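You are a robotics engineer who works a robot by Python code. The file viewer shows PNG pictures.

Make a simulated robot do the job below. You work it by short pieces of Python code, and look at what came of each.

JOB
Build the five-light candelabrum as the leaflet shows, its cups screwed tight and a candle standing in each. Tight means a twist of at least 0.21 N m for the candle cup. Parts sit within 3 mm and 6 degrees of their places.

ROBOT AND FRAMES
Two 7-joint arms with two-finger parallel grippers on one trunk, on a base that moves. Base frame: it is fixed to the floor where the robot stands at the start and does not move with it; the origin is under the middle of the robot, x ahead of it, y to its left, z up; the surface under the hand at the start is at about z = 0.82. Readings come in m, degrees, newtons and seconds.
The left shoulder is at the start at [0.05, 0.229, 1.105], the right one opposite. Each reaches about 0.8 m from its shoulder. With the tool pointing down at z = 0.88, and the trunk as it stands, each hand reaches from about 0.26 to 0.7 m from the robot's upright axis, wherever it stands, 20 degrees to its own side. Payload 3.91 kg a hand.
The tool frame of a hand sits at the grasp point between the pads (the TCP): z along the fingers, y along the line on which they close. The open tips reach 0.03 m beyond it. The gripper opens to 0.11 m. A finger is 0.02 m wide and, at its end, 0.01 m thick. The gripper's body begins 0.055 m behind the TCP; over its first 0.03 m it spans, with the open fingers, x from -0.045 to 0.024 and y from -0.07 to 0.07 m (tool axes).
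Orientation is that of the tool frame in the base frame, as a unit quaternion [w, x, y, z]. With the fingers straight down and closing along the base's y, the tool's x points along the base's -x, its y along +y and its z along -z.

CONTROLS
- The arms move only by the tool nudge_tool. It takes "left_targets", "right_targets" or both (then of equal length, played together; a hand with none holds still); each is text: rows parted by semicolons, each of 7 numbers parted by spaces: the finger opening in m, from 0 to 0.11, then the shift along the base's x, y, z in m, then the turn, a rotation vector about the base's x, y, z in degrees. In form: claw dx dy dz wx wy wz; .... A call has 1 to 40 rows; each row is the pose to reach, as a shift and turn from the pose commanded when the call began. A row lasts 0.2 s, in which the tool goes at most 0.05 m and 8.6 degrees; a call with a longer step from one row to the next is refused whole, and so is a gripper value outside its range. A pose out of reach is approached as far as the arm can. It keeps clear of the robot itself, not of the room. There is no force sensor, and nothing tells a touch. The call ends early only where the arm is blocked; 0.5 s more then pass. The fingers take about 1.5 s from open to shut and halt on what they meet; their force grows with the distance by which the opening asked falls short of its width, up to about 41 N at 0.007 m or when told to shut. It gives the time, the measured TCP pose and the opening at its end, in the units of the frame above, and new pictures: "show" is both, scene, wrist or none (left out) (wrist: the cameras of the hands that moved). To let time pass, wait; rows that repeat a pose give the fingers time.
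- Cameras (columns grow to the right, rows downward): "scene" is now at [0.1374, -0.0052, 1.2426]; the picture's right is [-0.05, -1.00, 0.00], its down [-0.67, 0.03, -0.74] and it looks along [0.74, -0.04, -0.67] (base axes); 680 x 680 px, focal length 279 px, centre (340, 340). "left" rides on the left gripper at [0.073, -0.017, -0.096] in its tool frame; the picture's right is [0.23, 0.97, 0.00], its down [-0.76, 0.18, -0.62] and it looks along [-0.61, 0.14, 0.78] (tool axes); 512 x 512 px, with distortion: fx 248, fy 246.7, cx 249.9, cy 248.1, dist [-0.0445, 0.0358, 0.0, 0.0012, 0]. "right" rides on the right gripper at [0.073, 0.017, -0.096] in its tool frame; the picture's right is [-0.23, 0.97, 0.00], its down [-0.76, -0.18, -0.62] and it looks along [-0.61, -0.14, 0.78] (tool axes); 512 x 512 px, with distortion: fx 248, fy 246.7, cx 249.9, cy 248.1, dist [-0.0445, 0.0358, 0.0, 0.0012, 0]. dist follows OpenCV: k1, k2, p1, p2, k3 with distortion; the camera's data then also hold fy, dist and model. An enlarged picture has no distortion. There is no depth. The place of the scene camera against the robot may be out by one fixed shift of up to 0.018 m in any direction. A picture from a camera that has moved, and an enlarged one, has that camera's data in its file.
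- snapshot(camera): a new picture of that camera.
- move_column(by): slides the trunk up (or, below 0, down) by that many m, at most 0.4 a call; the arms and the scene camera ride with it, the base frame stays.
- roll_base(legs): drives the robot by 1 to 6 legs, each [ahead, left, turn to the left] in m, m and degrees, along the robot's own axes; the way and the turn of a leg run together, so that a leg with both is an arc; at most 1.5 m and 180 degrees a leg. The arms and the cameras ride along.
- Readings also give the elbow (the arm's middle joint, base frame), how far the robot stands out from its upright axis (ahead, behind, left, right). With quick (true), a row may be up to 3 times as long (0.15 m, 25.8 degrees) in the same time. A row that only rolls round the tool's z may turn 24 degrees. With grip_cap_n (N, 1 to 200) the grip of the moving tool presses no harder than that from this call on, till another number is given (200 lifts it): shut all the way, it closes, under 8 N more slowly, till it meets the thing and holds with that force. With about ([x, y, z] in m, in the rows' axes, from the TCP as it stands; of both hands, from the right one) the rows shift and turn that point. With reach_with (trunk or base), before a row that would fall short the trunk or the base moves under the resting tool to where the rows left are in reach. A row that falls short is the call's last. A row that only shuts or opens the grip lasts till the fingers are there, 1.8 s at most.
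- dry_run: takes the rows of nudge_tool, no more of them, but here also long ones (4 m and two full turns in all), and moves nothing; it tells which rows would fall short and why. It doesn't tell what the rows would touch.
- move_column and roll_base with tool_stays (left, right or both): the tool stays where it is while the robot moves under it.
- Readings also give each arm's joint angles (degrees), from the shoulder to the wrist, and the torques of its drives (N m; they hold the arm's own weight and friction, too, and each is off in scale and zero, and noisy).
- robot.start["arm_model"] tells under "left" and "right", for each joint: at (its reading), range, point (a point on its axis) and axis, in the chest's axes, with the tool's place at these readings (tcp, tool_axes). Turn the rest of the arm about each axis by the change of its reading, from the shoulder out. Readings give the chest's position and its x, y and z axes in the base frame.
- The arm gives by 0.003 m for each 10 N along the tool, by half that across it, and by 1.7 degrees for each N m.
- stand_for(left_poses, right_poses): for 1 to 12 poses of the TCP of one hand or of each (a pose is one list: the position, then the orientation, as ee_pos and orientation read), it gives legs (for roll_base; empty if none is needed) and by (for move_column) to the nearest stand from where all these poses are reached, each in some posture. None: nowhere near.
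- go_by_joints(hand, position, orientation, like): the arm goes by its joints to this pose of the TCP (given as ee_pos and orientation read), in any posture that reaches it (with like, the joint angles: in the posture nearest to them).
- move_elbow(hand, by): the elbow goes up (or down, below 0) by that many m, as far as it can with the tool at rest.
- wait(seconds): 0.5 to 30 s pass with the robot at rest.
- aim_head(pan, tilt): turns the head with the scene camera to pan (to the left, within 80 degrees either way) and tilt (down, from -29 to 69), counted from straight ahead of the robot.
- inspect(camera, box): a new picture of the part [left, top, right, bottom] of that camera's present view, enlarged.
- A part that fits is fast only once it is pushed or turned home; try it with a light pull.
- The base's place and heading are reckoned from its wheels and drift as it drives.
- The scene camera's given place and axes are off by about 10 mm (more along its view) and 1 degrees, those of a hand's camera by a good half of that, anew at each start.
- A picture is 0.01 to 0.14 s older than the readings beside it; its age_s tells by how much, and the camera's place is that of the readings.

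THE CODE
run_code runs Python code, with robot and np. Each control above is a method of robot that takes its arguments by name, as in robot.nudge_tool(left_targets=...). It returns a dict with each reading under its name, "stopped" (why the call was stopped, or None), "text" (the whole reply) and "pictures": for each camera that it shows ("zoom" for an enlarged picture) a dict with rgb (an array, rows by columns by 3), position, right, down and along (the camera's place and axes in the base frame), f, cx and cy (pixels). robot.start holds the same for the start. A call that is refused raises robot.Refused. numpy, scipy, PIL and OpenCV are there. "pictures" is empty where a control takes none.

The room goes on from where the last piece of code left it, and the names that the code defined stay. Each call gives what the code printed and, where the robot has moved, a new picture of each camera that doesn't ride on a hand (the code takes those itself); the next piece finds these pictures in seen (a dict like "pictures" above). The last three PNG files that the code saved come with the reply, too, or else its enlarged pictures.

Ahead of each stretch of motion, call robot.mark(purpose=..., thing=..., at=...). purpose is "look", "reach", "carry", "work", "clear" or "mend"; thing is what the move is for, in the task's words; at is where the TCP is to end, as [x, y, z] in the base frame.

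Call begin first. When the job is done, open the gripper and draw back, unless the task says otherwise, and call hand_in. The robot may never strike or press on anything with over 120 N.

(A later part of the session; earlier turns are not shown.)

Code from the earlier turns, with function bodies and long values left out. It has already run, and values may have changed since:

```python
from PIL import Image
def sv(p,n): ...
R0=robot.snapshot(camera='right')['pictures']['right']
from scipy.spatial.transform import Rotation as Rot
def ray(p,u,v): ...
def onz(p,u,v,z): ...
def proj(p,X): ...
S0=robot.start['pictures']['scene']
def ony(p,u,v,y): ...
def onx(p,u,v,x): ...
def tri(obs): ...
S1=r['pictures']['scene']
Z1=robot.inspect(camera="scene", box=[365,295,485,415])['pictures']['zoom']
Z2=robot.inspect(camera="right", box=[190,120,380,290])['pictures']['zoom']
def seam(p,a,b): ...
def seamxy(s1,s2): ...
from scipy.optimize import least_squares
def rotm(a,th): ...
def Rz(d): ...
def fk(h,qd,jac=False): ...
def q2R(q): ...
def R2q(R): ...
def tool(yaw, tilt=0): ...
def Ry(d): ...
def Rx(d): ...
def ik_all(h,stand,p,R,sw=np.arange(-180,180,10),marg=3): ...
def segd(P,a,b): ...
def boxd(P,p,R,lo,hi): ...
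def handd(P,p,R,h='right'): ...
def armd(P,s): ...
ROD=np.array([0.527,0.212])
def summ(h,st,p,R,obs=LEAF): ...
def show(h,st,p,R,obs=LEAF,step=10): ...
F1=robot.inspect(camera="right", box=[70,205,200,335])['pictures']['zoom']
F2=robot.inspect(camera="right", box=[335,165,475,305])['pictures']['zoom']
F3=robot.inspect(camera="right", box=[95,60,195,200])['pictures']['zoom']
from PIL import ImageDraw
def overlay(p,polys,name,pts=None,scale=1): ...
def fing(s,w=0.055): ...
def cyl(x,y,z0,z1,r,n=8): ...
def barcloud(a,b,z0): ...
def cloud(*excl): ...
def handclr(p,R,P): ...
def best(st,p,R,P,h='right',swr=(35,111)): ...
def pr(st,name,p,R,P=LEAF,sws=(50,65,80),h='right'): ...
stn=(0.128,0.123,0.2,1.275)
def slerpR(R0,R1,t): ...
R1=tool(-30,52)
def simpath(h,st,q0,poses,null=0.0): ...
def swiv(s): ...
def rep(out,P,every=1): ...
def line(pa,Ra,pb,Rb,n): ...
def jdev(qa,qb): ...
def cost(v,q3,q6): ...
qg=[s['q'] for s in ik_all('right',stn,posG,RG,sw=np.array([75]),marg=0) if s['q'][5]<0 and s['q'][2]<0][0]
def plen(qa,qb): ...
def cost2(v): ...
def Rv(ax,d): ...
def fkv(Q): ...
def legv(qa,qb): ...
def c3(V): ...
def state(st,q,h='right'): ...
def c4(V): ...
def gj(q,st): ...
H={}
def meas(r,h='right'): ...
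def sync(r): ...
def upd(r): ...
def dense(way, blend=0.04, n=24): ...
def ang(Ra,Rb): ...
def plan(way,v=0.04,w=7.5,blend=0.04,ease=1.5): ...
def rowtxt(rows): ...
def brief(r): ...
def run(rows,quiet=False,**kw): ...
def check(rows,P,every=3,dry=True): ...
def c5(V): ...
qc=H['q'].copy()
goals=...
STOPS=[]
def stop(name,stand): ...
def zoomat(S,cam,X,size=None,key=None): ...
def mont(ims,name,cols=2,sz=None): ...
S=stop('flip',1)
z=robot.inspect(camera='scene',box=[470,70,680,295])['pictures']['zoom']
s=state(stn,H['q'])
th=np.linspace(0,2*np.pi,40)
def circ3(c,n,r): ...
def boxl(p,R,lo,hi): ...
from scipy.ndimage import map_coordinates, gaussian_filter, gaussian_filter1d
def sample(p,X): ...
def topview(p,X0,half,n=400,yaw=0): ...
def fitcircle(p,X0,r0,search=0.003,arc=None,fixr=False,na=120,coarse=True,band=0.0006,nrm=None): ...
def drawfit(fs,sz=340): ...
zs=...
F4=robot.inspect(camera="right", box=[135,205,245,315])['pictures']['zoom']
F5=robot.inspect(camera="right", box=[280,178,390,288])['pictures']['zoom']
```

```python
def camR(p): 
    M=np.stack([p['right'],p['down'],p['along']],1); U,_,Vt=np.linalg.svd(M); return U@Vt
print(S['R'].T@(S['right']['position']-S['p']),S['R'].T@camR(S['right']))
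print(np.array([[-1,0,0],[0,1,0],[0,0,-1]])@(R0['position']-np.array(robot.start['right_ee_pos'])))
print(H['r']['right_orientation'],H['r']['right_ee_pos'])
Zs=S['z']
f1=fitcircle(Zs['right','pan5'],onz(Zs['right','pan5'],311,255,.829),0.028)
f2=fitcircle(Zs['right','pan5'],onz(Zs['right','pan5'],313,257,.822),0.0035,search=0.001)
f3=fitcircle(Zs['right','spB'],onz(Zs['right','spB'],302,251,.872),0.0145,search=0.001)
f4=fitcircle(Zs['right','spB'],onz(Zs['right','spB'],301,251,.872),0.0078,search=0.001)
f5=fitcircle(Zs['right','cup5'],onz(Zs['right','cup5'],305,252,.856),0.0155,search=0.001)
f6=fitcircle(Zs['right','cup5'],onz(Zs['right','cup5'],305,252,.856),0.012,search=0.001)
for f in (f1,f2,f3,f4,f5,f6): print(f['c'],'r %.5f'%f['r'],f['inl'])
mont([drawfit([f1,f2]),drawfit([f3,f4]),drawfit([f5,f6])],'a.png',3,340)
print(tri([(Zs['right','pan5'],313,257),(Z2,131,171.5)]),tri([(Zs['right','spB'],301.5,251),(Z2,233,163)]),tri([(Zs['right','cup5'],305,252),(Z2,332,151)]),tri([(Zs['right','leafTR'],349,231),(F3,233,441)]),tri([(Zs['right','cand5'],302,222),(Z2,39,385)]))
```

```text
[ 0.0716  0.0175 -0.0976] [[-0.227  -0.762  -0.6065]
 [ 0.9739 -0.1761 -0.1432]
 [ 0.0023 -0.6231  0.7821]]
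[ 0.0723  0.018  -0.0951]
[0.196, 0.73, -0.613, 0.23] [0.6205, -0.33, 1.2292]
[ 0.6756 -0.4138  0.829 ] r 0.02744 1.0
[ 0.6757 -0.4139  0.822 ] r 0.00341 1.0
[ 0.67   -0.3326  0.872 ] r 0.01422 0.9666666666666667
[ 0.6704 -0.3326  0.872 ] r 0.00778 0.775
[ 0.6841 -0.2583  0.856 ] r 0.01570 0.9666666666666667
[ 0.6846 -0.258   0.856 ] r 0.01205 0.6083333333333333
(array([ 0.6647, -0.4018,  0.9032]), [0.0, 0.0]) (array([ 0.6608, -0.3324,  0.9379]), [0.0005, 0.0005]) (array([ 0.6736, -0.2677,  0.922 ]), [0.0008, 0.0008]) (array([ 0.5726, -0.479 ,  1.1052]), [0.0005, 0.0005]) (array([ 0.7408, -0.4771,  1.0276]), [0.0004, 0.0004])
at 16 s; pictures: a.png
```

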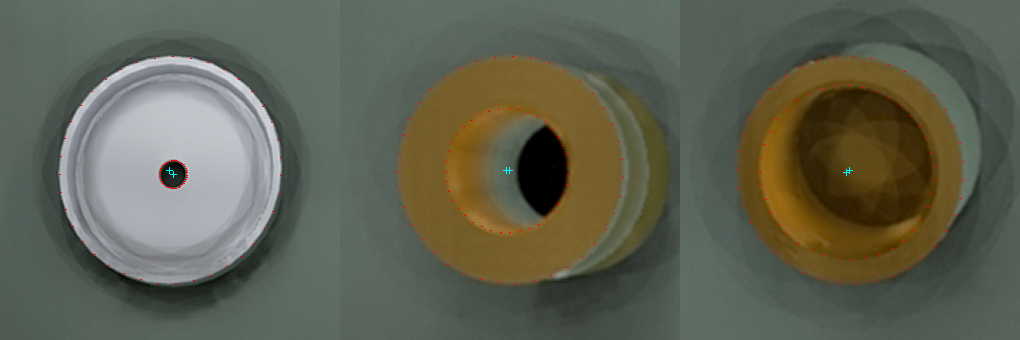

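```python
MN_t=np.array([0.073,0.017,-0.096]); 
_M=np.array([[-0.2272,-0.7612,-0.6074],[0.9738,-0.1775,-0.1418],[0.0,-0.6237,0.7817]]); U_,_,Vt_=np.linalg.svd(_M); MN_R=U_@Vt_
VIEW={}   # (stop,cam) -> reported pose, stand
OBS=[]    # dict(view,key,d(cam frame),sig,size)
def addview(name,cam,p,stand,S=None):
    pos=np.array(p['position'],float); R=camR(p)
    if cam=='right' and S is not None and S.get('avg',True):
        pos=0.5*(pos+S['p']+S['R']@MN_t); R=slerpR(R,S['R']@MN_R,0.4)
    VIEW[name,cam]=dict(pos=pos,R=R,stand=stand,cam=cam)
def camdir(p,u,v):
    q=dict(p); q['right']=[1,0,0];q['down']=[0,1,0];q['along']=[0,0,1]; return ray(q,u,v)
def addobs(name,cam,key,p,u,v,sigpx=1.0):
    OBS[:]=[o for o in OBS if not(o['view']==(name,cam) and o['key']==key)]
    OBS.append(dict(view=(name,cam),key=key,d=camdir(p,u,v),sig=max(sigpx/p['f'],0.0004),size=None))
def addfit(name,cam,key,f,usesize=True):
    p=f['p']; u,v=proj(p,f['c']); dist=np.linalg.norm(f['c']-p['position'])
    addobs(name,cam,key,p,u,v,0.6); OBS[-1]['sig']=max(OBS[-1]['sig'],0.00015/dist)
    if usesize: OBS[-1]['size']=f['r']/dist
FEAT={}  # key -> dict(X, r(class), z(class))
RAD=dict(cup=0.0157,pan=0.0274,hole=0.0034,sp=0.0142,post=0.012,barrel=0.0155)
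CAL=dict(right=np.zeros(6),scene=np.zeros(6)); STAND={}; VCOR={}
def rv(w): return Rot.from_rotvec(w).as_matrix()
def campose(vk,cal=None,stand=None,vcor=None):
    V=VIEW[vk]; c=CAL[V['cam']] if cal is None else cal
    s=STAND.get(V['stand'],np.zeros(3)) if stand is None else stand; w=VCOR.get(vk,np.zeros(6)) if vcor is None else vcor
    pos=V['pos']+V['R']@c[:3]+w[:3]; R=rv(w[3:])@V['R']@rv(c[3:])
    B=Rz(np.degrees(s[2])); o=np.array([0.55,0.1,0])
    return o+B@(pos-o)+[s[0],s[1],0],B@R
def fixed(p,vk):
    q=dict(p); pos,R=campose(vk); q['position']=pos;q['right'],q['down'],q['along']=R.T; return q
from scipy.sparse import lil_matrix
PRI=[]  # extra priors: (keys, fn(list of X)->residual array)
def BA(verbose=True):
    views=sorted({o['view'] for o in OBS}); keys=sorted({o['key'] for o in OBS}); stands=sorted({VIEW[v]['stand'] for v in views})
    zc=sorted({FEAT[k]['z'] for k in keys if FEAT[k].get('z')}); rc=sorted({FEAT[o['key']]['r'] for o in OBS if o['size']})
    ix={};x0=[]
    def add(k,v): ix[k]=np.arange(len(x0),len(x0)+len(v)); x0.extend(v)
    for c in CAL: add(('c',c),CAL[c])
    for s in stands: add(('s',s),STAND.get(s,np.zeros(3)))
    for v in views: add(('v',v),VCOR.get(v,np.zeros(6)))
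    for k in keys: add(('X',k),FEAT[k]['X'])
    for z in zc: add(('z',z),[np.mean([FEAT[k]['X'][2] for k in keys if FEAT[k].get('z')==z])])
    for r_ in rc: add(('r',r_),[RAD[r_]])
    x0=np.array(x0); X0={k:np.array(FEAT[k]['X']) for k in keys}
    deps=[]
    def res(x,rec=False):
        out=[]
        def put(r,*ks):
            out.append(np.atleast_1d(r))
            if rec: deps.append((len(out[-1]),np.concatenate([ix[k] for k in ks])))
        CP={v:campose(v,x[ix['c',v[1]]],x[ix['s',VIEW[v]['stand']]],x[ix['v',v]]) for v in views}
        for o in OBS:
            v=o['view'];pos,R=CP[v]; d=R.T@(x[ix['X',o['key']]]-pos); n=np.linalg.norm(d)
            ks=[('c',v[1]),('s',VIEW[v]['stand']),('v',v),('X',o['key'])]
            e=(d/n-o['d'])/o['sig']; e2=e@e; put(e*np.sqrt(np.log1p(e2/4)*4/(e2+1e-12)),*ks); o['e']=np.linalg.norm(d/n-o['d'])*n
            if o['size']:
                rk=FEAT[o['key']]['r']; e=(x[ix['r',rk]][0]/n-o['size'])/max(o['sig']*0.7,0.0001/n); put(np.sign(e)*np.sqrt(np.log1p(e*e/4)*4),*ks,('r',rk))
        put(x[ix['c','right']]/np.r_[[.005]*3,[.012]*3],('c','right')); put(x[ix['c','scene']]/np.r_[[.012]*3,[.018]*3],('c','scene'))
        for i,s in enumerate(stands):
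            if i==0: put(x[ix['s',s]]/1e-5,('s',s))
            else: put((x[ix['s',s]]-x[ix['s',stands[i-1]]])/[.006,.006,.01],('s',s),('s',stands[i-1]))
        for v in views: put(x[ix['v',v]]/(np.r_[[.0005]*3,[.0014]*3] if v[1]=='right' else np.r_[[.0008]*3,[.0012]*3]),('v',v))
        for k in keys:
            put((x[ix['X',k]]-X0[k])/0.1,('X',k))
            if FEAT[k].get('z'): put((x[ix['X',k]][2]-x[ix['z',FEAT[k]['z']]])/0.0002,('X',k),('z',FEAT[k]['z']))
        for ks,fn in PRI:
            if all(k in keys for k in ks): put(fn([x[ix['X',k]] for k in ks]),*[('X',k) for k in ks])
        for fn in CPRI: put(fn(x[ix['c','right']]),('c','right'))
        return np.concatenate(out)
    n=len(res(x0,True)); Sp=lil_matrix((n,len(x0)),dtype=int); i=0
    for m,cols in deps:
        for j in range(m): Sp[i+j,cols]=1
        i+=m
    from scipy.optimize._numdiff import approx_derivative,group_columns
    grp=group_columns(Sp); x=x0.copy(); lam=1e-6; r0=res(x)
    for it in range(25):
        J=approx_derivative(res,x,method='2-point',abs_step=1e-7,sparsity=(Sp,grp),f0=r0).toarray(); A=J.T@J; g=J.T@r0
        for _ in range(8):
            dx=-np.linalg.solve(A+lam*np.diag(np.diag(A)),g); r1=res(x+dx)
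            if r1@r1<r0@r0: lam/=10; break
            lam=max(lam*10,1e-7)
        imp=r0@r0-r1@r1
        if imp>0: x=x+dx; r0=r1
        if imp<0.02: break
    res(x); sd=np.sqrt(np.diag(np.linalg.inv(A)))
    for c in CAL: CAL[c]=x[ix['c',c]]
    for s in stands: STAND[s]=x[ix['s',s]]
    for v in views: VCOR[v]=x[ix['v',v]]
    for k in keys: FEAT[k]['X']=x[ix['X',k]]; FEAT[k]['sd']=sd[ix['X',k]]
    for r_ in rc: RAD[r_]=float(x[ix['r',r_]][0])
    if verbose:
        print('chi2 %.0f n %d it %d'%(r0@r0,len(OBS),it))
        for c in CAL: print(c,(CAL[c][:3]*1000).round(1),np.degrees(CAL[c][3:]).round(2),'+-',(sd[ix['c',c]][:3]*1000).round(1),np.degrees(sd[ix['c',c]][3:]).round(2))
        print('stand',{s:(np.r_[STAND[s][:2]*1000,np.degrees(STAND[s][2])]).round(2).tolist() for s in stands[-3:]})
        print('z',{z:(round(float(x[ix['z',z]][0]),4),round(float(sd[ix['z',z]][0]),4)) for z in zc},'r',{k:round(RAD[k],5) for k in rc})
        print('worst',[(o['view'],o['key'],round(o['e']*1000,1)) for o in sorted(OBS,key=lambda o:-o['e']/np.linalg.norm(FEAT[o['key']]['X']-VIEW[o['view']]['pos'])/o['sig'])[:5]])
CPRI=[]
def feat(k,X,r=None,z=None): FEAT[k]=dict(X=np.array(X,float),r=r,z=z)
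for k,xy in dict(cup1=(.656,-.005),cup2=(.94,.035),cup3=(.88,-.091),cup4=(.88,-.25),cup5=(.69,-.257)).items(): feat(k,[*xy,.856],'cup','cup')
for k,xy in dict(pan1=(.535,.44),pan2=(.73,.368),pan3=(.935,.16),pan4=(.781,-.145),pan5=(.685,-.413)).items(): feat(k,[*xy,.829],'pan','pan'); feat(k+'h',[*xy,.822],'hole','hole')
feat('spA',[.872,-.19,.872],'sp');feat('spB',[.678,-.331,.872],'sp');feat('rod',[*ROD,1.05])
feat('b1L',[.76,.27,.868],None,'stud');feat('b1R',[.81,-.024,.868],None,'stud');feat('b2L',[.944,-.05,.868],None,'stud');feat('b2R',[.944,-.244,.868],None,'stud')
feat('leafTR',[.585,-.49,1.08]);feat('leafTL',[.58,-.069,1.08]);feat('plateL',[.615,-.07,.823],None,'plate');feat('plateR',[.615,-.49,.823],None,'plate')
for i in range(5): feat('cand%d'%(i+1),[.7875,-.26-.0605*i,.967],None,'cand')
addview('s0','scene',S0,0);addview('s0','right',R0,0);addview('s1','scene',S1,1);addview('s1','right',R1,1);addview('flip','right',S['right'],1,S)
ks=['cup1','cup2','cup3','cup4','pan1','pan2','pan3','pan4','spA','rod','b1L','b1R','b2L','b2R','leafTL','plateL']
Sc=dict(scene=S1,z={})
zs=[zoomat(Sc,'scene',FEAT[k]['X'],key=k) for k in ks]
def crop(p,X,h=85):
    u,v=proj(p,X); l,t=int(u)-h,int(v)-h
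    im=Image.fromarray(p['rgb']).crop((l,t,l+2*h,t+2*h)).resize((4*h,4*h),Image.BICUBIC); return im,(l,t)
cr=[crop(z,FEAT[k]['X']) for z,k in zip(zs,ks)]
mont([c[0] for c in cr],'a.png',4,340)
```

```text
Traceback (most recent call last):
  File "code37", line 106, in <module>
    addview('s0','scene',S0,0);addview('s0','right',R0,0);addview('s1','scene',S1,1);addview('s1','right',R1,1);addview('flip','right',S['right'],1,S)
                                                                                     ~~~~~~~^^^^^^^^^^^^^^^^^^^
  File "code37", line 7, in addview
    pos=np.array(p['position'],float); R=camR(p)
                 ~^^^^^^^^^^^^
IndexError: only integers, slices (`:`), ellipsis (`...`), numpy.newaxis (`None`) and integer or boolean arrays are valid indices
at 16 s; pictures: none, as the robot has not moved
```

```python
addview('s1','right',Z2,1);addview('flip','right',S['right'],1,S)
ks=['cup1','cup2','cup3','cup4','pan1','pan2','pan3','pan4','spA','rod','b1L','b1R','b2L','b2R','leafTL','plateL']
Sc=dict(scene=S1,z={})
zs=[zoomat(Sc,'scene',FEAT[k]['X'],key=k) for k in ks]
def crop(p,X,h=85):
    u,v=proj(p,X); l,t=int(u)-h,int(v)-h
    im=Image.fromarray(p['rgb']).crop((l,t,l+2*h,t+2*h)).resize((340,340),Image.BICUBIC); return im,(l,t)
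cr=[crop(z,FEAT[k]['X']) for z,k in zip(zs,ks)]
mont([c[0] for c in cr],'a.png',4,340)
```

```text
at 16 s; pictures: a.png
```

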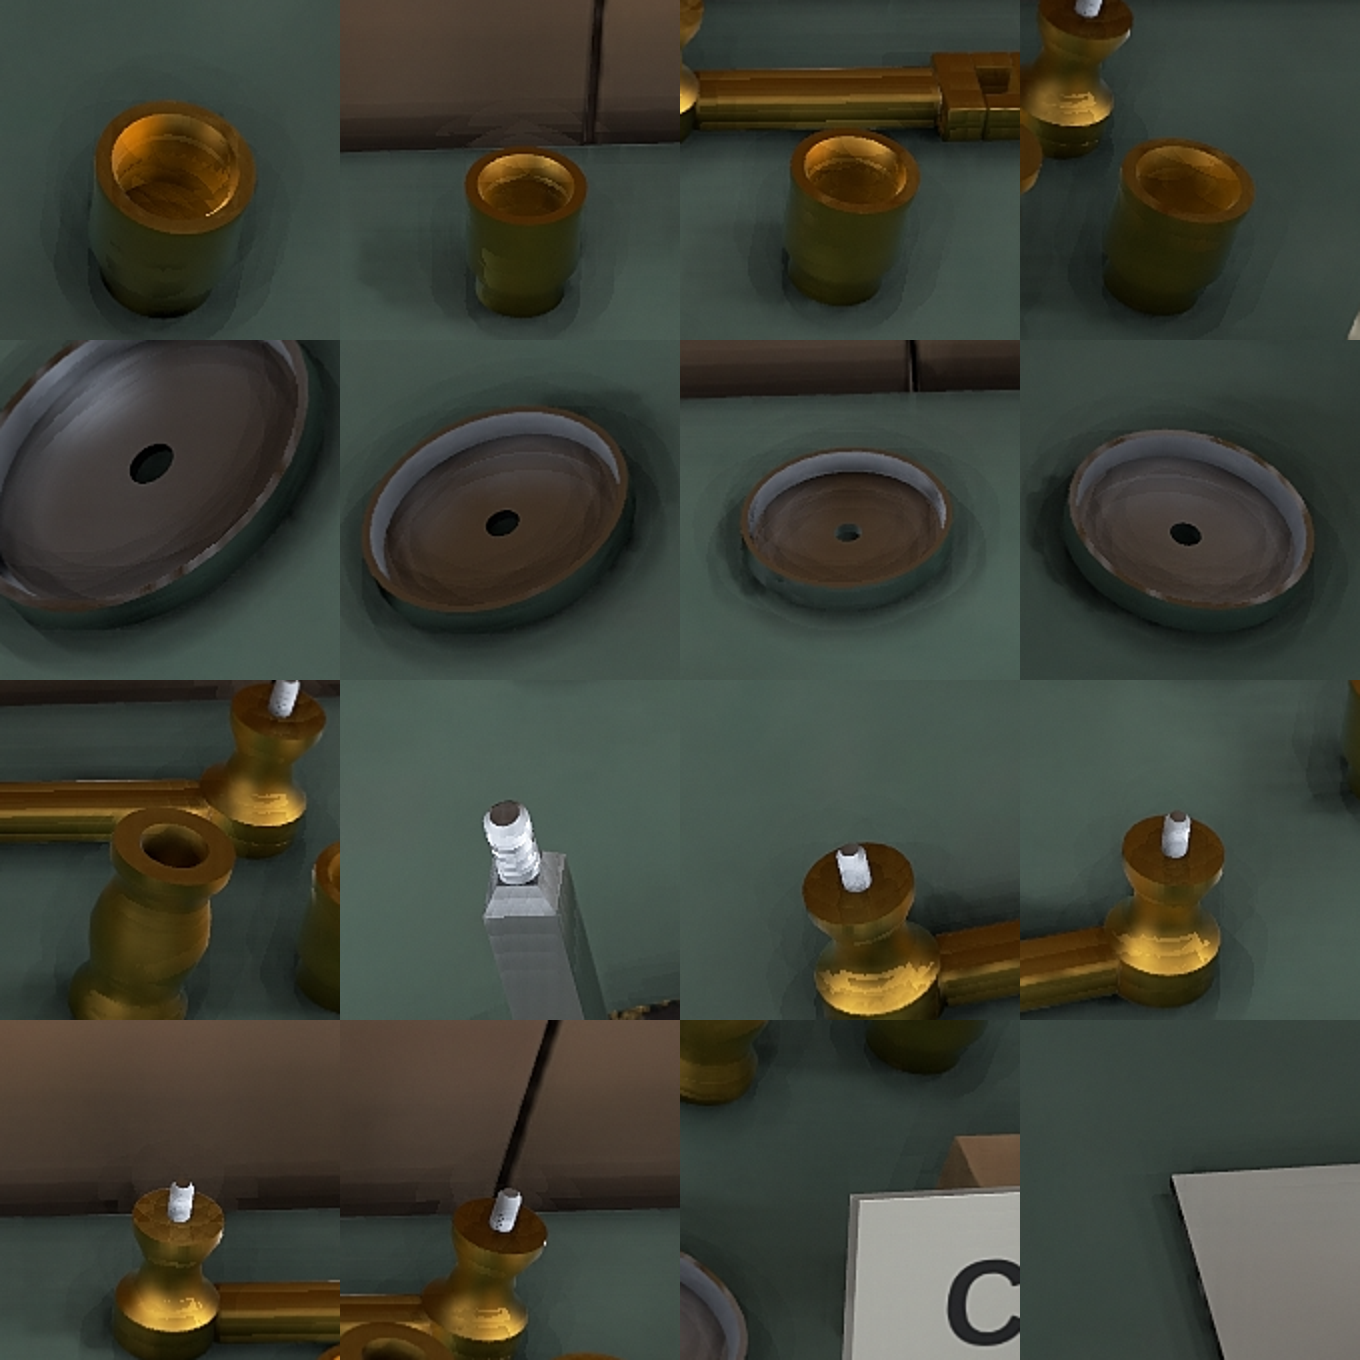

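```python
def tilepick(name,cam,key,z,lt,u,v,h=85,sig=1.0): addobs(name,cam,key,z,lt[0]+u*2*h/340,lt[1]+v*2*h/340,sig)
for k,(u,v) in dict(rod=(166,132),b1L=(171,170),b1R=(157,137),b2L=(181,165),b2R=(169,172),leafTL=(168,174),plateL=(151,156)).items():
    i=ks.index(k); tilepick('s1','scene',k,zs[i],cr[i][1],u,v)
ims=[]
def auto(name,cam,key,p,X0=None,search=0.008,minin=0.6,**kw):
    F=FEAT[key]; f=fitcircle(p,F['X'] if X0 is None else X0,RAD[F['r']],search=search,**kw)
    ok=f['inl']>=minin
    if ok: addfit(name,cam,key,f)
    print(key,f['c'],'r %.4f inl %.2f'%(f['r'],f['inl']),'' if ok else 'REJ'); ims.append(drawfit(f,250)); return f
for k in ['cup1','cup2','cup3','cup4','pan1','pan2','pan3','pan4','spA']:
    f=auto('s1','scene',k,Sc['z']['scene',k],search=0.012)
    if k.startswith('pan'): auto('s1','scene',k+'h',Sc['z']['scene',k],X0=f['c']-[0,0,.007],search=0.002); ims.pop()
for k,p,uv in [('pan5',Z2,(130,171)),('spB',Z2,(233,163)),('cup5',Z2,(332,151)),('spA',F2,(45,243))]:
    auto('s1','right',k,p,onz(p,*uv,FEAT[k]['X'][2]),search=0.002)
for k,p,uv in [('pan5h',Z2,(131,171.5)),('b2R',Z2,(363.5,394)),('b1R',F2,(340,118)),('leafTR',F3,(233,441)),('cand5',Z2,(39,386)),('cand4',Z2,(114,373)),('cand3',Z2,(194,361)),('cand2',Z2,(276,347))]: addobs('s1','right',k,p,*uv,1.0)
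for k,f in dict(pan5=f1,pan5h=f2,spB=f3,cup5=f5).items(): addfit('flip','right',k,f)
for k,kk,uv in [('cand5','cand5',(302,223)),('cand4','cand5',(305,448)),('leafTR','leafTR',(334,237)),('plateR','plate',(277,260))]: addobs('flip','right',k,Zs['right',kk],*uv,1.5)
addobs('s1','scene','cand1',Z1,657,183,1.5)
mont(ims,'a.png',5,250)
BA()
for k in FEAT: print(k,FEAT[k]['X'],FEAT[k].get('sd'))
```

```text
cup1 [ 0.6571 -0.0062  0.856 ] r 0.0158 inl 0.97 
cup2 [0.9315 0.0321 0.856 ] r 0.0155 inl 0.38 REJ
cup3 [ 0.8788 -0.093   0.856 ] r 0.0145 inl 0.48 REJ
cup4 [ 0.8766 -0.2479  0.856 ] r 0.0159 inl 0.96 
pan1 [0.5463 0.4489 0.829 ] r 0.0269 inl 0.64 
pan1h [0.547  0.4504 0.822 ] r 0.0035 inl 1.00 
pan2 [0.7307 0.3711 0.829 ] r 0.0269 inl 0.65 
pan2h [0.7324 0.3722 0.822 ] r 0.0035 inl 1.00 
pan3 [0.9319 0.1615 0.829 ] r 0.0270 inl 0.74 
pan3h [0.9341 0.1613 0.822 ] r 0.0034 inl 0.72 
pan4 [ 0.7794 -0.1444  0.829 ] r 0.0278 inl 0.99 
pan4h [ 0.7803 -0.1449  0.822 ] r 0.0035 inl 1.00 
spA [ 0.8737 -0.1913  0.872 ] r 0.0145 inl 0.83 
pan5 [ 0.6949 -0.4129  0.829 ] r 0.0279 inl 0.94 
spB [ 0.6879 -0.3306  0.872 ] r 0.0145 inl 0.97 
cup5 [ 0.7018 -0.2554  0.856 ] r 0.0160 inl 0.99 
spA [ 0.8729 -0.192   0.872 ] r 0.0147 inl 0.89 
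chi2 62 n 39 it 24
right [ -5.9  -2.3 -10.1] [ 0.05 -0.38  0.23] +- [3.4 2.2 4.4] [0.24 0.41 0.48]
scene [ 0.8  0.4 -8.7] [-0.05  0.08  0.67] +- [9.3 8.2 7.8] [0.61 0.52 0.53]
stand {1: [0.0, 0.0, 0.0]}
z {'cand': (0.9671, 0.0098), 'cup': (0.8559, 0.0115), 'hole': (0.822, 0.0132), 'pan': (0.8292, 0.0126), 'plate': (0.823, 0.0629), 'stud': (0.8677, 0.0113)} r {'cup': 0.01604, 'hole': 0.0035, 'pan': 0.02768, 'sp': 0.01465}
worst [(('s1', 'scene'), 'rod', np.float64(5.9)), (('s1', 'scene'), 'b1R', np.float64(1.4)), (('s1', 'right'), 'b2R', np.float64(1.7)), (('s1', 'right'), 'cand5', np.float64(1.2)), (('s1', 'right'), 'cand4', np.float64(0.9))]
cup1 [ 0.6523 -0.0073  0.8559] [0.0063 0.0067 0.0115]
cup2 [0.94  0.035 0.856] None
cup3 [ 0.88  -0.091  0.856] None
cup4 [ 0.8695 -0.2521  0.8559] [0.0089 0.0072 0.0115]
cup5 [ 0.695  -0.2603  0.8559] [0.0038 0.0017 0.0115]
pan1 [0.546  0.4549 0.8292] [0.0094 0.0144 0.0126]
pan1h [0.5469 0.4567 0.8219] [0.0096 0.0146 0.0132]
pan2 [0.7318 0.374  0.8292] [0.0108 0.0126 0.0126]
pan2h [0.7337 0.3752 0.8219] [0.0111 0.0127 0.0132]
pan3 [0.9317 0.1596 0.8292] [0.0128 0.009  0.0126]
pan3h [0.934  0.1595 0.822 ] [0.0133 0.009  0.0132]
pan4 [ 0.7729 -0.147   0.8292] [0.0078 0.0066 0.0126]
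pan4h [ 0.774  -0.1476  0.822 ] [0.0083 0.0068 0.0132]
pan5 [ 0.6858 -0.4191  0.8292] [0.0035 0.0032 0.0126]
pan5h [ 0.6859 -0.4192  0.822 ] [0.0035 0.0032 0.0132]
spA [ 0.8697 -0.1966  0.8699] [0.0074 0.0031 0.0112]
spB [ 0.6804 -0.3362  0.8707] [0.0032 0.0016 0.0108]
rod [0.5505 0.2206 1.0348] [0.0608 0.0227 0.0778]
b1L [0.7613 0.271  0.8677] [0.0084 0.011  0.0113]
b1R [ 0.8162 -0.0247  0.8678] [0.0069 0.0056 0.0113]
b2L [ 0.9434 -0.0573  0.8677] [0.0092 0.0055 0.0113]
b2R [ 0.9371 -0.2486  0.8677] [0.0085 0.0032 0.0113]
leafTR [ 0.5757 -0.5108  1.0644] [0.0021 0.0049 0.0075]
leafTL [ 0.576  -0.0725  1.0789] [0.0632 0.0383 0.0678]
plateL [ 0.6124 -0.0678  0.823 ] [0.0376 0.0209 0.0629]
plateR [ 0.6158 -0.4956  0.823 ] [0.0023 0.0184 0.0629]
cand1 [ 0.7848 -0.265   0.9671] [0.0088 0.0079 0.0098]
cand2 [ 0.7849 -0.3297  0.9671] [0.006  0.002  0.0098]
cand3 [ 0.7838 -0.391   0.9671] [0.0059 0.0028 0.0098]
cand4 [ 0.7803 -0.4516  0.9671] [0.0055 0.0038 0.0098]
cand5 [ 0.7788 -0.5121  0.9672] [0.0055 0.0051 0.0098]
at 16 s; pictures: a.png
```

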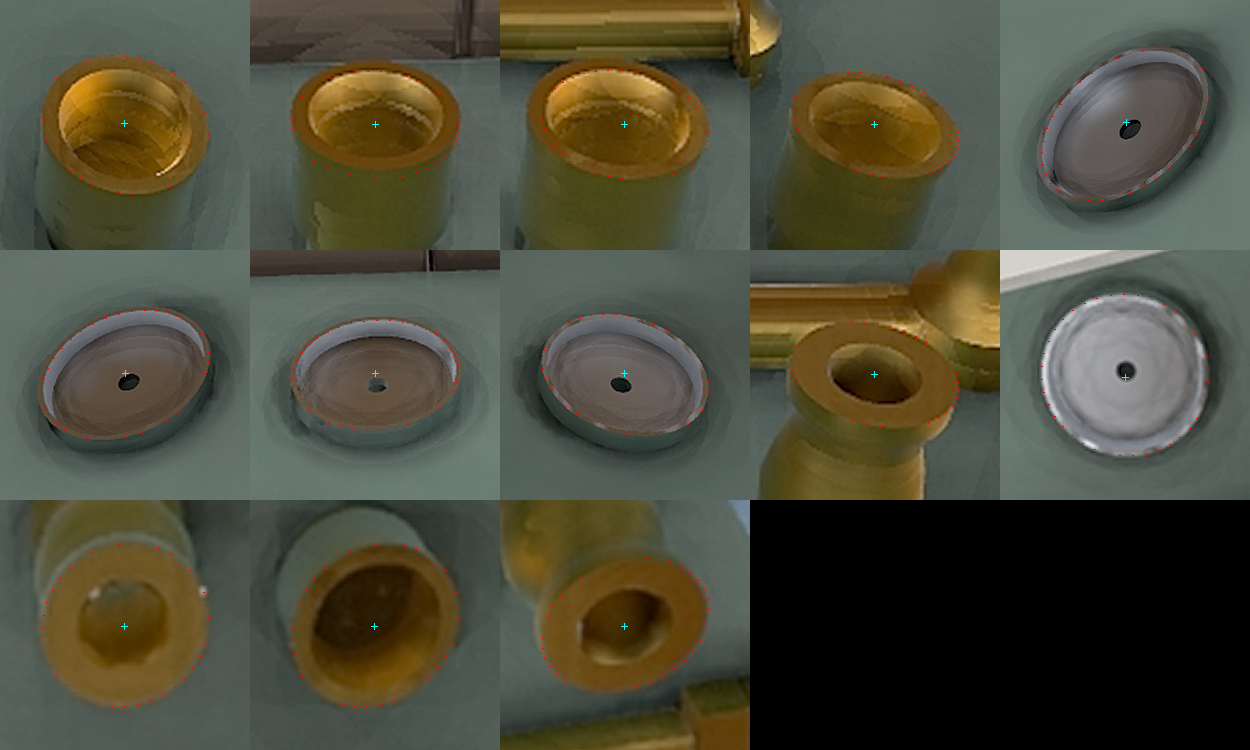

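```python
from scipy.optimize._numdiff import approx_derivative,group_columns
FOBS=[]  # (dir in cam, side, opening, xsign, kind)
def fobs(p,u,v,side,g,xs,kind): FOBS.append((camdir(p,u,v),side,g,xs,kind))
fobs(F1,374,60,-1,.1097,1,'c');fobs(F1,425,154,-1,.1097,-1,'c');fobs(F1,316,418,-1,.1097,-1,'l')
fobs(F2,52,65,1,.1097,1,'c');fobs(F2,51,172,1,.1097,-1,'c');fobs(F2,195,410,1,.1097,-1,'l')
fobs(F4,319,35,-1,.0597,1,'c');fobs(F4,364,157,-1,.0597,-1,'c');fobs(F4,294,462,-1,.0597,-1,'l');fobs(F5,111,64,1,.0597,1,'c')
FP=np.array([0,0.01,0.03,0.0])
def mount(c=None):
    c=CAL['right'] if c is None else c
    return MN_t+MN_R@c[:3],MN_R@rv(c[3:])
def fres(c,fp):
    t,R=mount(c); out=[]
    for d,side,g,xs,kind in FOBS:
        d=R@d; X=np.array([xs*fp[1],side*(g/2+fp[0]),fp[2]])
        if kind=='c': out+=list(np.cross(d,X-t)/0.0004)
        else:
            n=np.cross(d,[-xs*fp[3],0,1]);n/=np.linalg.norm(n); out.append(n@(X-t)/0.0004)
    return np.r_[out,fp[0]/0.001,(fp[1]-0.01)/0.0007,(fp[2]-0.03)/0.001,fp[3]/0.02]
def BA(verbose=True,iters=7):
    global FP
    views=sorted({o['view'] for o in OBS}); keys=sorted({o['key'] for o in OBS}); stands=sorted({VIEW[v]['stand'] for v in views})
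    zc=sorted({FEAT[k]['z'] for k in keys if FEAT[k].get('z')}); rc=sorted({FEAT[o['key']]['r'] for o in OBS if o['size']})
    ix={};x0=[]
    def add(k,v): ix[k]=np.arange(len(x0),len(x0)+len(v)); x0.extend(v)
    for c in CAL: add(('c',c),CAL[c])
    add('fp',FP)
    for i,s in enumerate(stands): add(('s',s),STAND.get(s,STAND.get(stands[i-1],np.zeros(3))))
    for v in views: add(('v',v),VCOR.get(v,np.zeros(6)))
    for k in keys: add(('X',k),FEAT[k]['X'])
    for z in zc: add(('z',z),[np.mean([FEAT[k]['X'][2] for k in keys if FEAT[k].get('z')==z])])
    for r_ in rc: add(('r',r_),[RAD[r_]])
    x0=np.array(x0); X0={k:np.array(FEAT[k]['X']) for k in keys}
    deps=[]
    for o in OBS: o['w']=1.0;o['ws']=1.0
    def res(x,rec=False,rew=False):
        out=[]
        def put(r,*ks):
            out.append(np.atleast_1d(r))
            if rec: deps.append((len(out[-1]),np.concatenate([ix[k] for k in ks])))
        CP={v:campose(v,x[ix['c',v[1]]],x[ix['s',VIEW[v]['stand']]],x[ix['v',v]]) for v in views}
        for o in OBS:
            v=o['view'];pos,R=CP[v]; d=R.T@(x[ix['X',o['key']]]-pos); n=np.sqrt(d@d)
            ks=[('c',v[1]),('s',VIEW[v]['stand']),('v',v),('X',o['key'])]
            e=(d/n-o['d'])/o['sig']
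            if rew: o['w']=1/np.sqrt(1+e@e/6); o['e']=np.sqrt(e@e)*o['sig']*n; o['n']=np.sqrt(e@e)
            put(e*o['w'],*ks)
            if o['size']:
                rk=FEAT[o['key']]['r']; e=(x[ix['r',rk]][0]/n-o['size'])/max(o['sig']*0.7,0.0001/n)
                if rew: o['ws']=1/np.sqrt(1+e*e/4)
                put(e*o['ws'],*ks,('r',rk))
        put(x[ix['c','right']]/np.r_[[.005]*3,[.012]*3],('c','right')); put(x[ix['c','scene']]/np.r_[[.012]*3,[.018]*3],('c','scene'))
        put(fres(x[ix['c','right']],x[ix['fp']]),('c','right'),'fp')
        for i,s in enumerate(stands):
            if i==0: put(x[ix['s',s]]/1e-5,('s',s))
            else: put((x[ix['s',s]]-x[ix['s',stands[i-1]]])/[.008,.008,.015],('s',s),('s',stands[i-1]))
        for v in views: put(x[ix['v',v]]/(np.r_[[.0006]*3,[.0014]*3] if v[1]=='right' else np.r_[[.0008]*3,[.0012]*3]),('v',v))
        for k in keys:
            put((x[ix['X',k]]-X0[k])/0.1,('X',k))
            if FEAT[k].get('z'): put((x[ix['X',k]][2]-x[ix['z',FEAT[k]['z']]])/0.0002,('X',k),('z',FEAT[k]['z']))
        for ks,fn in PRI:
            if all(k in keys for k in ks): put(fn([x[ix['X',k]] for k in ks]),*[('X',k) for k in ks])
        return np.concatenate(out)
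    n=len(res(x0,True)); Sp=np.zeros((n,len(x0)),bool); i=0
    for m,cols in deps: Sp[i:i+m,cols]=True; i+=m
    from scipy.sparse import csc_matrix
    Sp=csc_matrix(Sp); grp=group_columns(Sp); x=x0.copy()
    for it in range(iters):
        r0=res(x,rew=it>=2)
        J=approx_derivative(res,x,method='2-point',abs_step=1e-7,sparsity=(Sp,grp),f0=r0); A=(J.T@J).toarray()
        x=x-np.linalg.solve(A,J.T@r0)
    r0=res(x,rew=True); sd=np.sqrt(np.diag(np.linalg.inv(A)))
    for c in CAL: CAL[c]=x[ix['c',c]]
    FP=x[ix['fp']]
    for s in stands: STAND[s]=x[ix['s',s]]
    for v in views: VCOR[v]=x[ix['v',v]]
    for k in keys: FEAT[k]['X']=x[ix['X',k]]; FEAT[k]['sd']=sd[ix['X',k]]
    for r_ in rc: RAD[r_]=float(x[ix['r',r_]][0])
    if verbose:
        print('chi2 %.0f n %d'%(r0@r0,len(OBS)),'fp',FP,'fchi %.1f'%(fres(CAL['right'],FP)**2).sum())
        for c in CAL: print(c,(CAL[c][:3]*1000).round(1),np.degrees(CAL[c][3:]).round(2),'+-',(sd[ix['c',c]][:3]*1000).round(1),np.degrees(sd[ix['c',c]][3:]).round(2))
        print('stand',{s:(np.r_[STAND[s][:2]*1000,np.degrees(STAND[s][2])]).round(2).tolist() for s in stands[-2:]},'view',[(v,np.r_[VCOR[v][:3]*1000,np.degrees(VCOR[v][3:])].round(2).tolist()) for v in list(VIEW)[-2:] if v in views])
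        print('z',{z:(round(float(x[ix['z',z]][0]),4),round(float(sd[ix['z',z]][0]),4)) for z in zc},'r',{k:round(RAD[k],5) for k in rc})
        print('worst',[(o['view'],o['key'],round(float(o['e'])*1000,1),round(float(o['n']),1)) for o in sorted(OBS,key=lambda o:-o['n'])[:4]])
OBS[:]=[o for o in OBS if not(o['key'] in('pan1','pan2','pan3'))]
FEAT['rod']['X']=np.array([*ROD,1.05])
BA()
for k in FEAT: print(k,FEAT[k]['X'],FEAT[k].get('sd'))
```

```text
chi2 16 n 36 fp [ 0.0004  0.0098  0.0306 -0.0048] fchi 5.6
right [-0.8  0.6 -4.4] [ 0.56 -0.85 -0.34] +- [0.6 0.8 1.6] [0.17 0.21 0.16]
scene [ 5.9  0.6 -2.4] [-0.52  0.55 -0.12] +- [9.2 7.9 7.4] [0.61 0.52 0.4 ]
stand {1: [0.0, 0.0, 0.0]} view [(('s1', 'right'), [-0.09, 0.14, -0.43, 0.01, 0.03, -0.01]), (('flip', 'right'), [0.1, -0.12, 0.42, -0.0, -0.02, 0.02])]
z {'cand': (0.9762, 0.0075), 'cup': (0.8561, 0.0098), 'hole': (0.8236, 0.0123), 'pan': (0.8305, 0.0116), 'plate': (0.824, 0.0628), 'stud': (0.8713, 0.0099)} r {'cup': 0.01586, 'hole': 0.00345, 'pan': 0.02773, 'sp': 0.01437}
worst [(('s1', 'right'), 'cand4', 0.5, 0.7), (('s1', 'right'), 'leafTR', 0.2, 0.6), (('s1', 'right'), 'spB', 0.3, 0.6), (('flip', 'right'), 'leafTR', 0.2, 0.5)]
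cup1 [ 0.6479 -0.0181  0.8561] [0.0046 0.0064 0.0098]
cup2 [0.94  0.035 0.856] None
cup3 [ 0.88  -0.091  0.856] None
cup4 [ 0.8655 -0.2606  0.8561] [0.0074 0.0064 0.0098]
cup5 [ 0.6928 -0.2631  0.8561] [0.0029 0.0012 0.0098]
pan1 [0.546  0.4549 0.8292] [0.0094 0.0144 0.0126]
pan1h [0.5383 0.4358 0.8236] [0.0062 0.014  0.0123]
pan2 [0.7318 0.374  0.8292] [0.0108 0.0126 0.0126]
pan2h [0.7208 0.3567 0.8236] [0.0081 0.0122 0.0123]
pan3 [0.9317 0.1596 0.8292] [0.0128 0.009  0.0126]
pan3h [0.9189 0.1469 0.8236] [0.0114 0.0084 0.0123]
pan4 [ 0.7677 -0.1564  0.8305] [0.0069 0.0062 0.0116]
pan4h [ 0.7685 -0.1569  0.8236] [0.0076 0.0064 0.0123]
pan5 [ 0.6851 -0.4205  0.8305] [0.0031 0.0029 0.0116]
pan5h [ 0.6852 -0.4206  0.8236] [0.0032 0.0029 0.0123]
spA [ 0.8596 -0.202   0.8749] [0.0064 0.0024 0.0097]
spB [ 0.6783 -0.338   0.8744] [0.0025 0.0012 0.009 ]
rod [0.5277 0.2037 1.0485] [0.0576 0.0214 0.0795]
b1L [0.7471 0.2553 0.8713] [0.0057 0.0105 0.0099]
b1R [ 0.8074 -0.0341  0.8713] [0.0057 0.005  0.0099]
b2L [ 0.9296 -0.0646  0.8713] [0.008  0.0047 0.0099]
b2R [ 0.9271 -0.2534  0.8713] [0.0077 0.0021 0.0099]
leafTR [ 0.5761 -0.5024  1.0756] [0.0009 0.0023 0.0034]
leafTL [ 0.5732 -0.0786  1.0799] [0.0628 0.0391 0.0678]
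plateL [ 0.6089 -0.0789  0.824 ] [0.0369 0.0215 0.0628]
plateR [ 0.6163 -0.4969  0.824 ] [0.0021 0.0191 0.0628]
cand1 [ 0.7724 -0.2645  0.9762] [0.0068 0.0069 0.0075]
cand2 [ 0.7758 -0.3303  0.9762] [0.0047 0.0013 0.0075]
cand3 [ 0.7755 -0.3893  0.9762] [0.0046 0.002  0.0075]
cand4 [ 0.7739 -0.4481  0.9762] [0.0043 0.0029 0.0075]
cand5 [ 0.7732 -0.5069  0.9762] [0.0044 0.0041 0.0075]
at 16 s; pictures: none, as the robot has not moved
```

```python
def leg_to(x,y,hd):
    x0,y0,h0=H['r']['robot x, y, heading']; d=Rz(h0).T@np.array([x-x0,y-y0,0]); t=np.radians(hd-h0)
    if abs(t)<1e-3: return [float(d[0]),float(d[1]),0.0]
    V=np.array([[np.sin(t),-(1-np.cos(t))],[1-np.cos(t),np.sin(t)]])/t; a=np.linalg.solve(V,d[:2])
    return [float(a[0]),float(a[1]),float(hd-h0)]
leg=leg_to(0.135,-0.11,50); print(leg)
robot.mark(purpose="reach",thing="first spacer",at=[0.852,-0.197,0.858])
r=robot.roll_base(legs=[leg]); sync(r); print(r['text'])
r=robot.aim_head(pan=-38,tilt=45); upd(r)
S=stop('A0',2); sv(S['right'],'a.png')
```

```text
[-0.09570143616144157, -0.22109014829985194, 49.8]
time: 22.9
left_ee_pos: [0.224, 0.3358, 1.2694]
left_orientation: [0.0, -0.338, 0.941, 0.0]
left_opening: 0.11
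left_joint angles: [103.7, 58.8, -67.5, 119.4, -65.1, 115.2, -112.2]
left_joint torques: [9.34, -1.14, 4.52, -2.05, 0.07, -0.01, 0.0]
left_elbow: [-0.0202, 0.4436, 1.3228]
right_ee_pos: [0.785, -0.1062, 1.2299]
right_orientation: [0.106, 0.894, -0.331, 0.283]
right_opening: 0.0595
right_joint angles: [130.7, 55.5, -126.7, 92.2, 78.3, -99.3, -73.0]
right_joint torques: [11.28, -6.0, 5.53, -2.32, -0.58, -0.12, 0.05]
right_elbow: [0.5784, -0.3071, 1.3883]
trunk travel left (down, up): [-0.494, 0.009]
robot x, y, heading: [0.1179, -0.0702, 39.2]
stands out: [0.544, 0.295, 0.552, 0.546]
chest position: [0.1168, -0.0677, 1.2742]
chest axes: [[0.7717, 0.636, 0.0], [-0.636, 0.7717, 0.0], [0.0, 0.0, 1.0]]
head pan, tilt: [-2.7, 42.0]
stopped in leg 1: the robot was blocked (the scanner: something stands in the base's way); the commanded pose is now the measured one
at 24 s; pictures: scene, a.png
```

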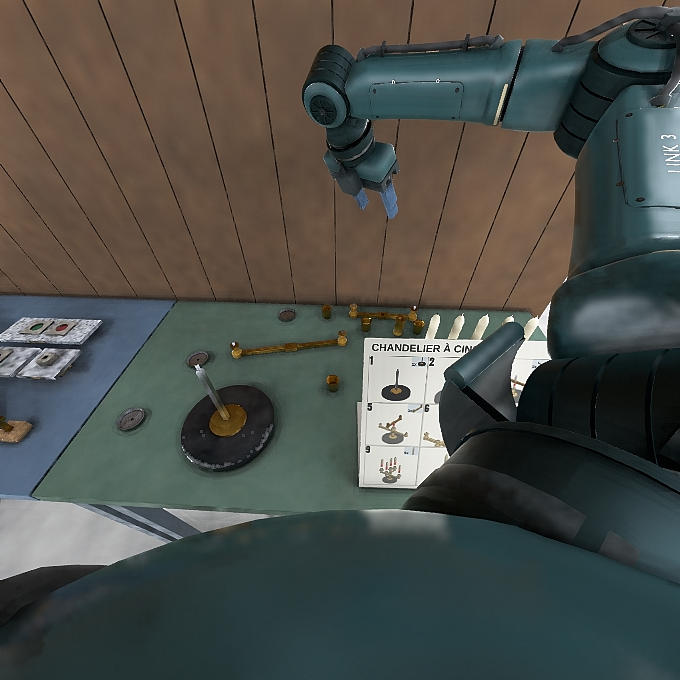

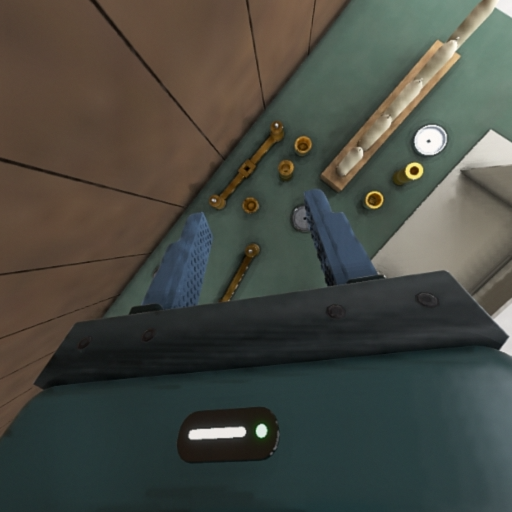

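```python
L2=robot.snapshot(camera='left')['pictures']['left']; sv(L2,'a.png')
q=[0,0,1,0]
for P_ in [[0.93,-0.15,0.852],[0.92,0.147,0.852],[0.96,0.0,0.86],[0.98,0.0,0.86],[1.0,0.0,0.86],[1.03,0,0.86]]:
    r=robot.stand_for(right_poses=[P_+R2q(tool(0,0))]); print(P_,r['text'].replace('\n',' '))
```

```text
[0.93, -0.15, 0.852] legs: [[-0.075, -0.15, 0.0], [0.0, 0.0, 30.0]] by: -0.2
[0.92, 0.147, 0.852] legs: [[0.15, 0.15, 0.0], [0.0, 0.0, 30.0]] by: -0.2
[0.96, 0.0, 0.86] legs: [[0.0, -0.075, 0.0], [0.0, 0.0, 60.0]] by: -0.2
[0.98, 0.0, 0.86] legs: None by: None
[1.0, 0.0, 0.86] legs: None by: None
[1.03, 0, 0.86] legs: None by: None
at 24 s; pictures: scene, a.png
```

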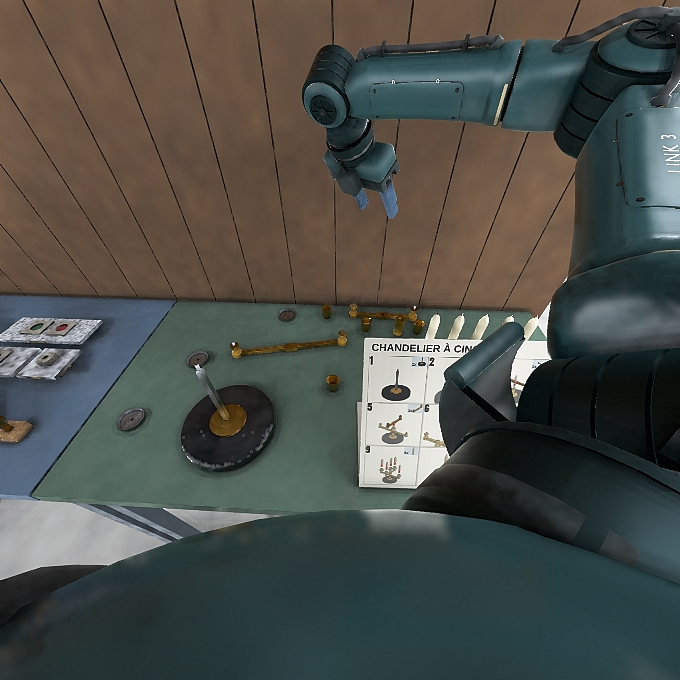

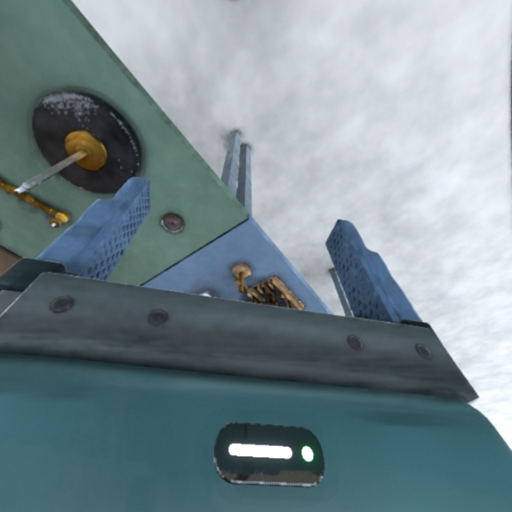

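```python
def observe(S,cam,keys,search=0.008,minin=0.65,show=True,size=None):
    vk=(S['name'],cam)
    if vk not in VIEW: addview(S['name'],cam,S[cam],S['stand'],S)
    if S['stand'] not in STAND: STAND[S['stand']]=STAND[max(STAND)].copy()
    full=fixed(S[cam],vk); n=full['rgb'].shape[0]; out={}
    for k in keys:
        F=FEAT[k]; dist=np.linalg.norm(F['X']-full['position']); sz=n/6
        if F['r']: sz=max(sz,min(n,2.6*(RAD[F['r']]+search)*full['f']/max(0.05,(F['X']-full['position'])@full['along'])))
        z=zoomat({cam:full,'z':{}},cam,F['X'],size=size or sz)
        if z is None: print(k,'out'); continue
        S['z'][cam,k]=z; zf=fixed(z,vk); out[k]=zf
        if F['r']:
            f=auto(S['name'],cam,k,zf,search=search,minin=minin)
            if k+'h' in FEAT: auto(S['name'],cam,k+'h',zf,X0=f['c']-[0,0,.0069],search=0.002); ims.pop()
        else:
            im,lt=crop(zf,F['X'],62.5.__floor__()); S.setdefault('lt',{})[cam,k]=lt; im=im.resize((250,250),Image.BICUBIC); d=ImageDraw.Draw(im); d.text((3,3),k,fill=(255,255,0))
            u=(proj(zf,F['X'])-lt)*250/124; d.line([u[0]-8,u[1],u[0]-3,u[1]],fill=(255,0,0));d.line([u[0],u[1]-8,u[0],u[1]-3],fill=(255,0,0)); ims.append(im)
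    return out
def pick(S,cam,k,u,v,sig=1.0):
    u%=250;v%=250; lt=S['lt'][cam,k]; addobs(S['name'],cam,k,S['z'][cam,k],lt[0]+u*124/250,lt[1]+v*124/250,sig)
for k in ('pan1','pan2','pan3'): FEAT[k]['X']=FEAT[k+'h']['X']+[0,0,.007]
FEAT['cup2']['X']=np.array([.921,.022,.856]);FEAT['cup3']['X']=np.array([.868,-.103,.856])
ims=[]
observe(S,'right',['spA','spB','cup3','cup4','cup5','pan5','b2L','b2R','b1R','plateR'],search=0.012)
observe(S,'scene',['cup1','cup2','pan1','pan2','pan3','rod','b1L','b1R','b2L','leafTL'],search=0.012)
mont(ims,'a.png',5,250)
```

```text
spA [ 0.8512 -0.2122  0.8749] r 0.0137 inl 0.44 REJ
spB [ 0.671  -0.3492  0.8744] r 0.0144 inl 1.00 
cup3 [ 0.8687 -0.114   0.856 ] r 0.0161 inl 0.52 REJ
cup4 [ 0.8564 -0.2696  0.8561] r 0.0150 inl 0.47 REJ
cup5 [ 0.6878 -0.2744  0.8561] r 0.0159 inl 1.00 
pan5 [ 0.6769 -0.431   0.8305] r 0.0277 inl 1.00 
pan5h [ 0.6767 -0.4315  0.8236] r 0.0035 inl 1.00 
cup1 [ 0.6467 -0.0306  0.8561] r 0.0145 inl 0.59 REJ
cup2 [0.9192 0.0252 0.856 ] r 0.0168 inl 0.38 REJ
pan1 [0.5473 0.4228 0.8306] r 0.0278 inl 0.42 REJ
pan1h [0.5489 0.4211 0.8237] r 0.0035 inl 1.00 
pan2 [0.7275 0.3468 0.8306] r 0.0285 inl 0.56 REJ
pan2h [0.7284 0.3457 0.8237] r 0.0043 inl 0.57 REJ
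pan3 [0.9197 0.1367 0.8306] r 0.0282 inl 0.53 REJ
pan3h [0.9189 0.1384 0.8237] r 0.0046 inl 0.56 REJ
at 24 s; pictures: a.png
```

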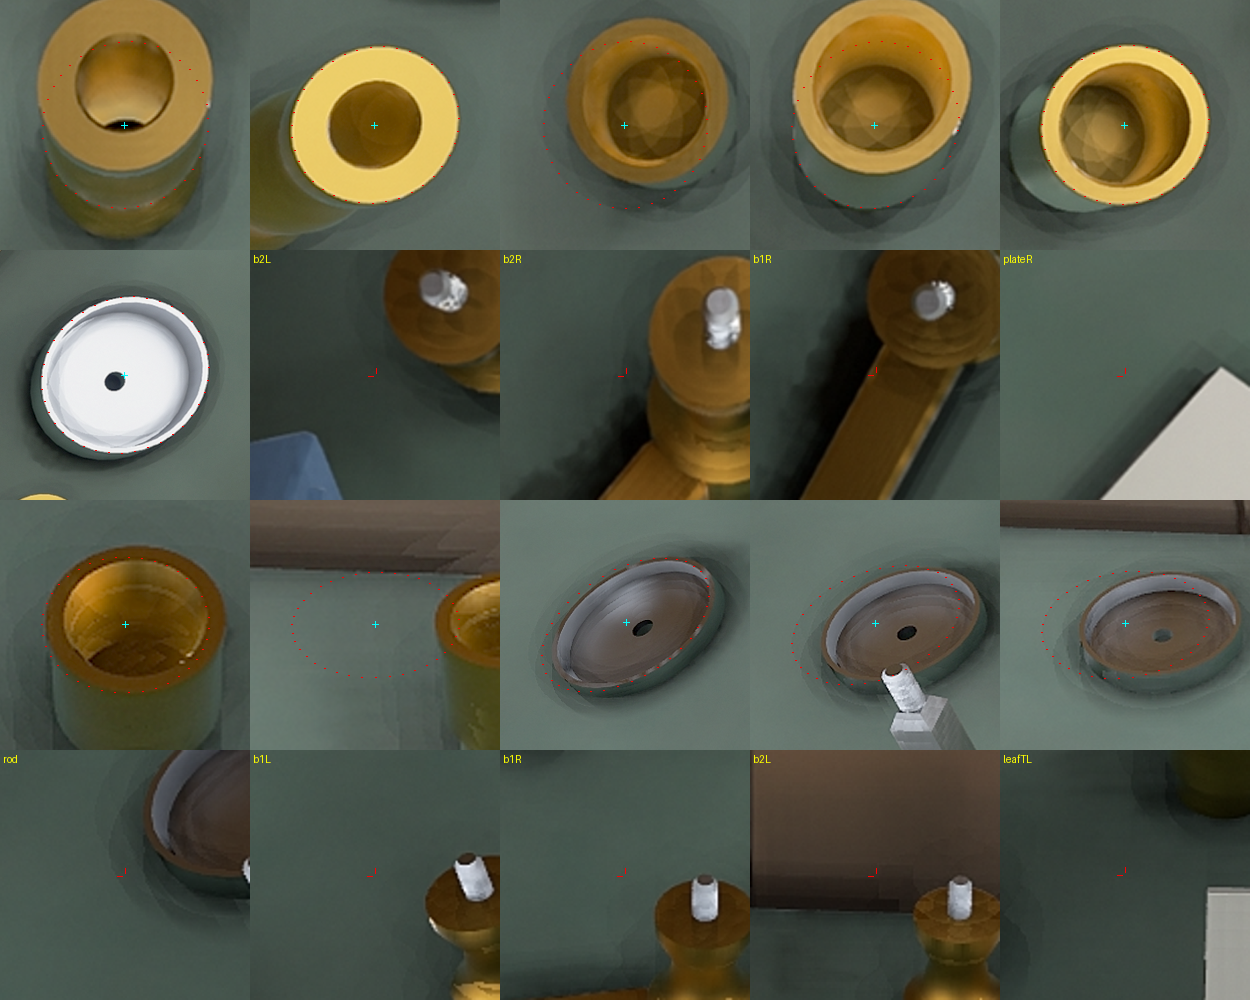

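```python
for k,uv in dict(b2L=(432,287),b2R=(721,301),b1R=(929,302),plateR=(1220,367)).items(): pick(S,'right',k,*uv)
for k,uv in dict(b1L=(468,859),b1R=(705,880),b2L=(960,880),leafTL=(1206,887)).items(): pick(S,'scene',k,*uv)
BA()
ims=[]
observe(S,'right',['spA','spB','cup3','cup4','cup5','pan5'],search=0.004)
observe(S,'scene',['cup1','cup2','pan1','pan2','pan3','rod','cup3','spA','plateL'],search=0.008)
mont(ims,'a.png',5,250)
```

```text
chi2 23 n 49 fp [ 0.0003  0.0098  0.0307 -0.0028] fchi 5.9
right [-0.6  0.6 -4.2] [ 0.61 -0.95 -0.37] +- [0.4 0.7 1.6] [0.12 0.14 0.13]
scene [ 9.1  4.6 -9.7] [-0.31  0.04  0.08] +- [3.7 5.2 4. ] [0.35 0.24 0.2 ]
stand {1: [-0.0, -0.0, -0.0], 2: [-2.96, 9.4, 1.4]} view [(('A0', 'right'), [0.08, -0.05, -0.07, -0.0, 0.0, 0.01]), (('A0', 'scene'), [-0.16, 0.19, -0.06, 0.02, 0.02, 0.01])]
z {'cand': (0.9724, 0.0039), 'cup': (0.8514, 0.0035), 'hole': (0.8175, 0.0041), 'pan': (0.8236, 0.0041), 'plate': (0.8161, 0.0049), 'stud': (0.8669, 0.0037)} r {'cup': 0.01603, 'hole': 0.0035, 'pan': 0.0281, 'sp': 0.01451}
worst [(('s1', 'right'), 'b2R', 0.8, 0.8), (('s1', 'right'), 'cand4', 0.6, 0.8), (('s1', 'right'), 'leafTR', 0.2, 0.6), (('s1', 'scene'), 'b2R', 0.3, 0.6)]
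spA [ 0.8619 -0.2013  0.871 ] r 0.0145 inl 1.00 
spB [ 0.6794 -0.3384  0.8705] r 0.0145 inl 1.00 
cup3 [ 0.8713 -0.1031  0.856 ] r 0.0159 inl 0.98 
cup4 [ 0.8679 -0.2602  0.8514] r 0.0160 inl 1.00 
cup5 [ 0.6941 -0.2629  0.8514] r 0.0160 inl 1.00 
pan5 [ 0.6869 -0.4221  0.8236] r 0.0280 inl 1.00 
pan5h [ 0.6867 -0.4226  0.8167] r 0.0035 inl 1.00 
cup1 [ 0.648  -0.0166  0.8514] r 0.0160 inl 0.98 
cup2 [0.9174 0.021  0.856 ] r 0.0156 inl 0.41 REJ
pan1 [0.5334 0.4392 0.8306] r 0.0277 inl 0.95 
pan1h [0.5338 0.4401 0.8237] r 0.0035 inl 1.00 
pan2 [0.7169 0.3601 0.8306] r 0.0267 inl 0.61 REJ
pan2h [0.7185 0.3613 0.8237] r 0.0035 inl 1.00 
pan3 [0.9163 0.1502 0.8306] r 0.0268 inl 0.72 
pan3h [0.9183 0.1506 0.8237] r 0.0033 inl 0.82 
cup3 [ 0.8639 -0.1023  0.856 ] r 0.0156 inl 0.40 REJ
spA [ 0.8615 -0.201   0.871 ] r 0.0145 inl 0.83
at 24 s; pictures: a.png
```

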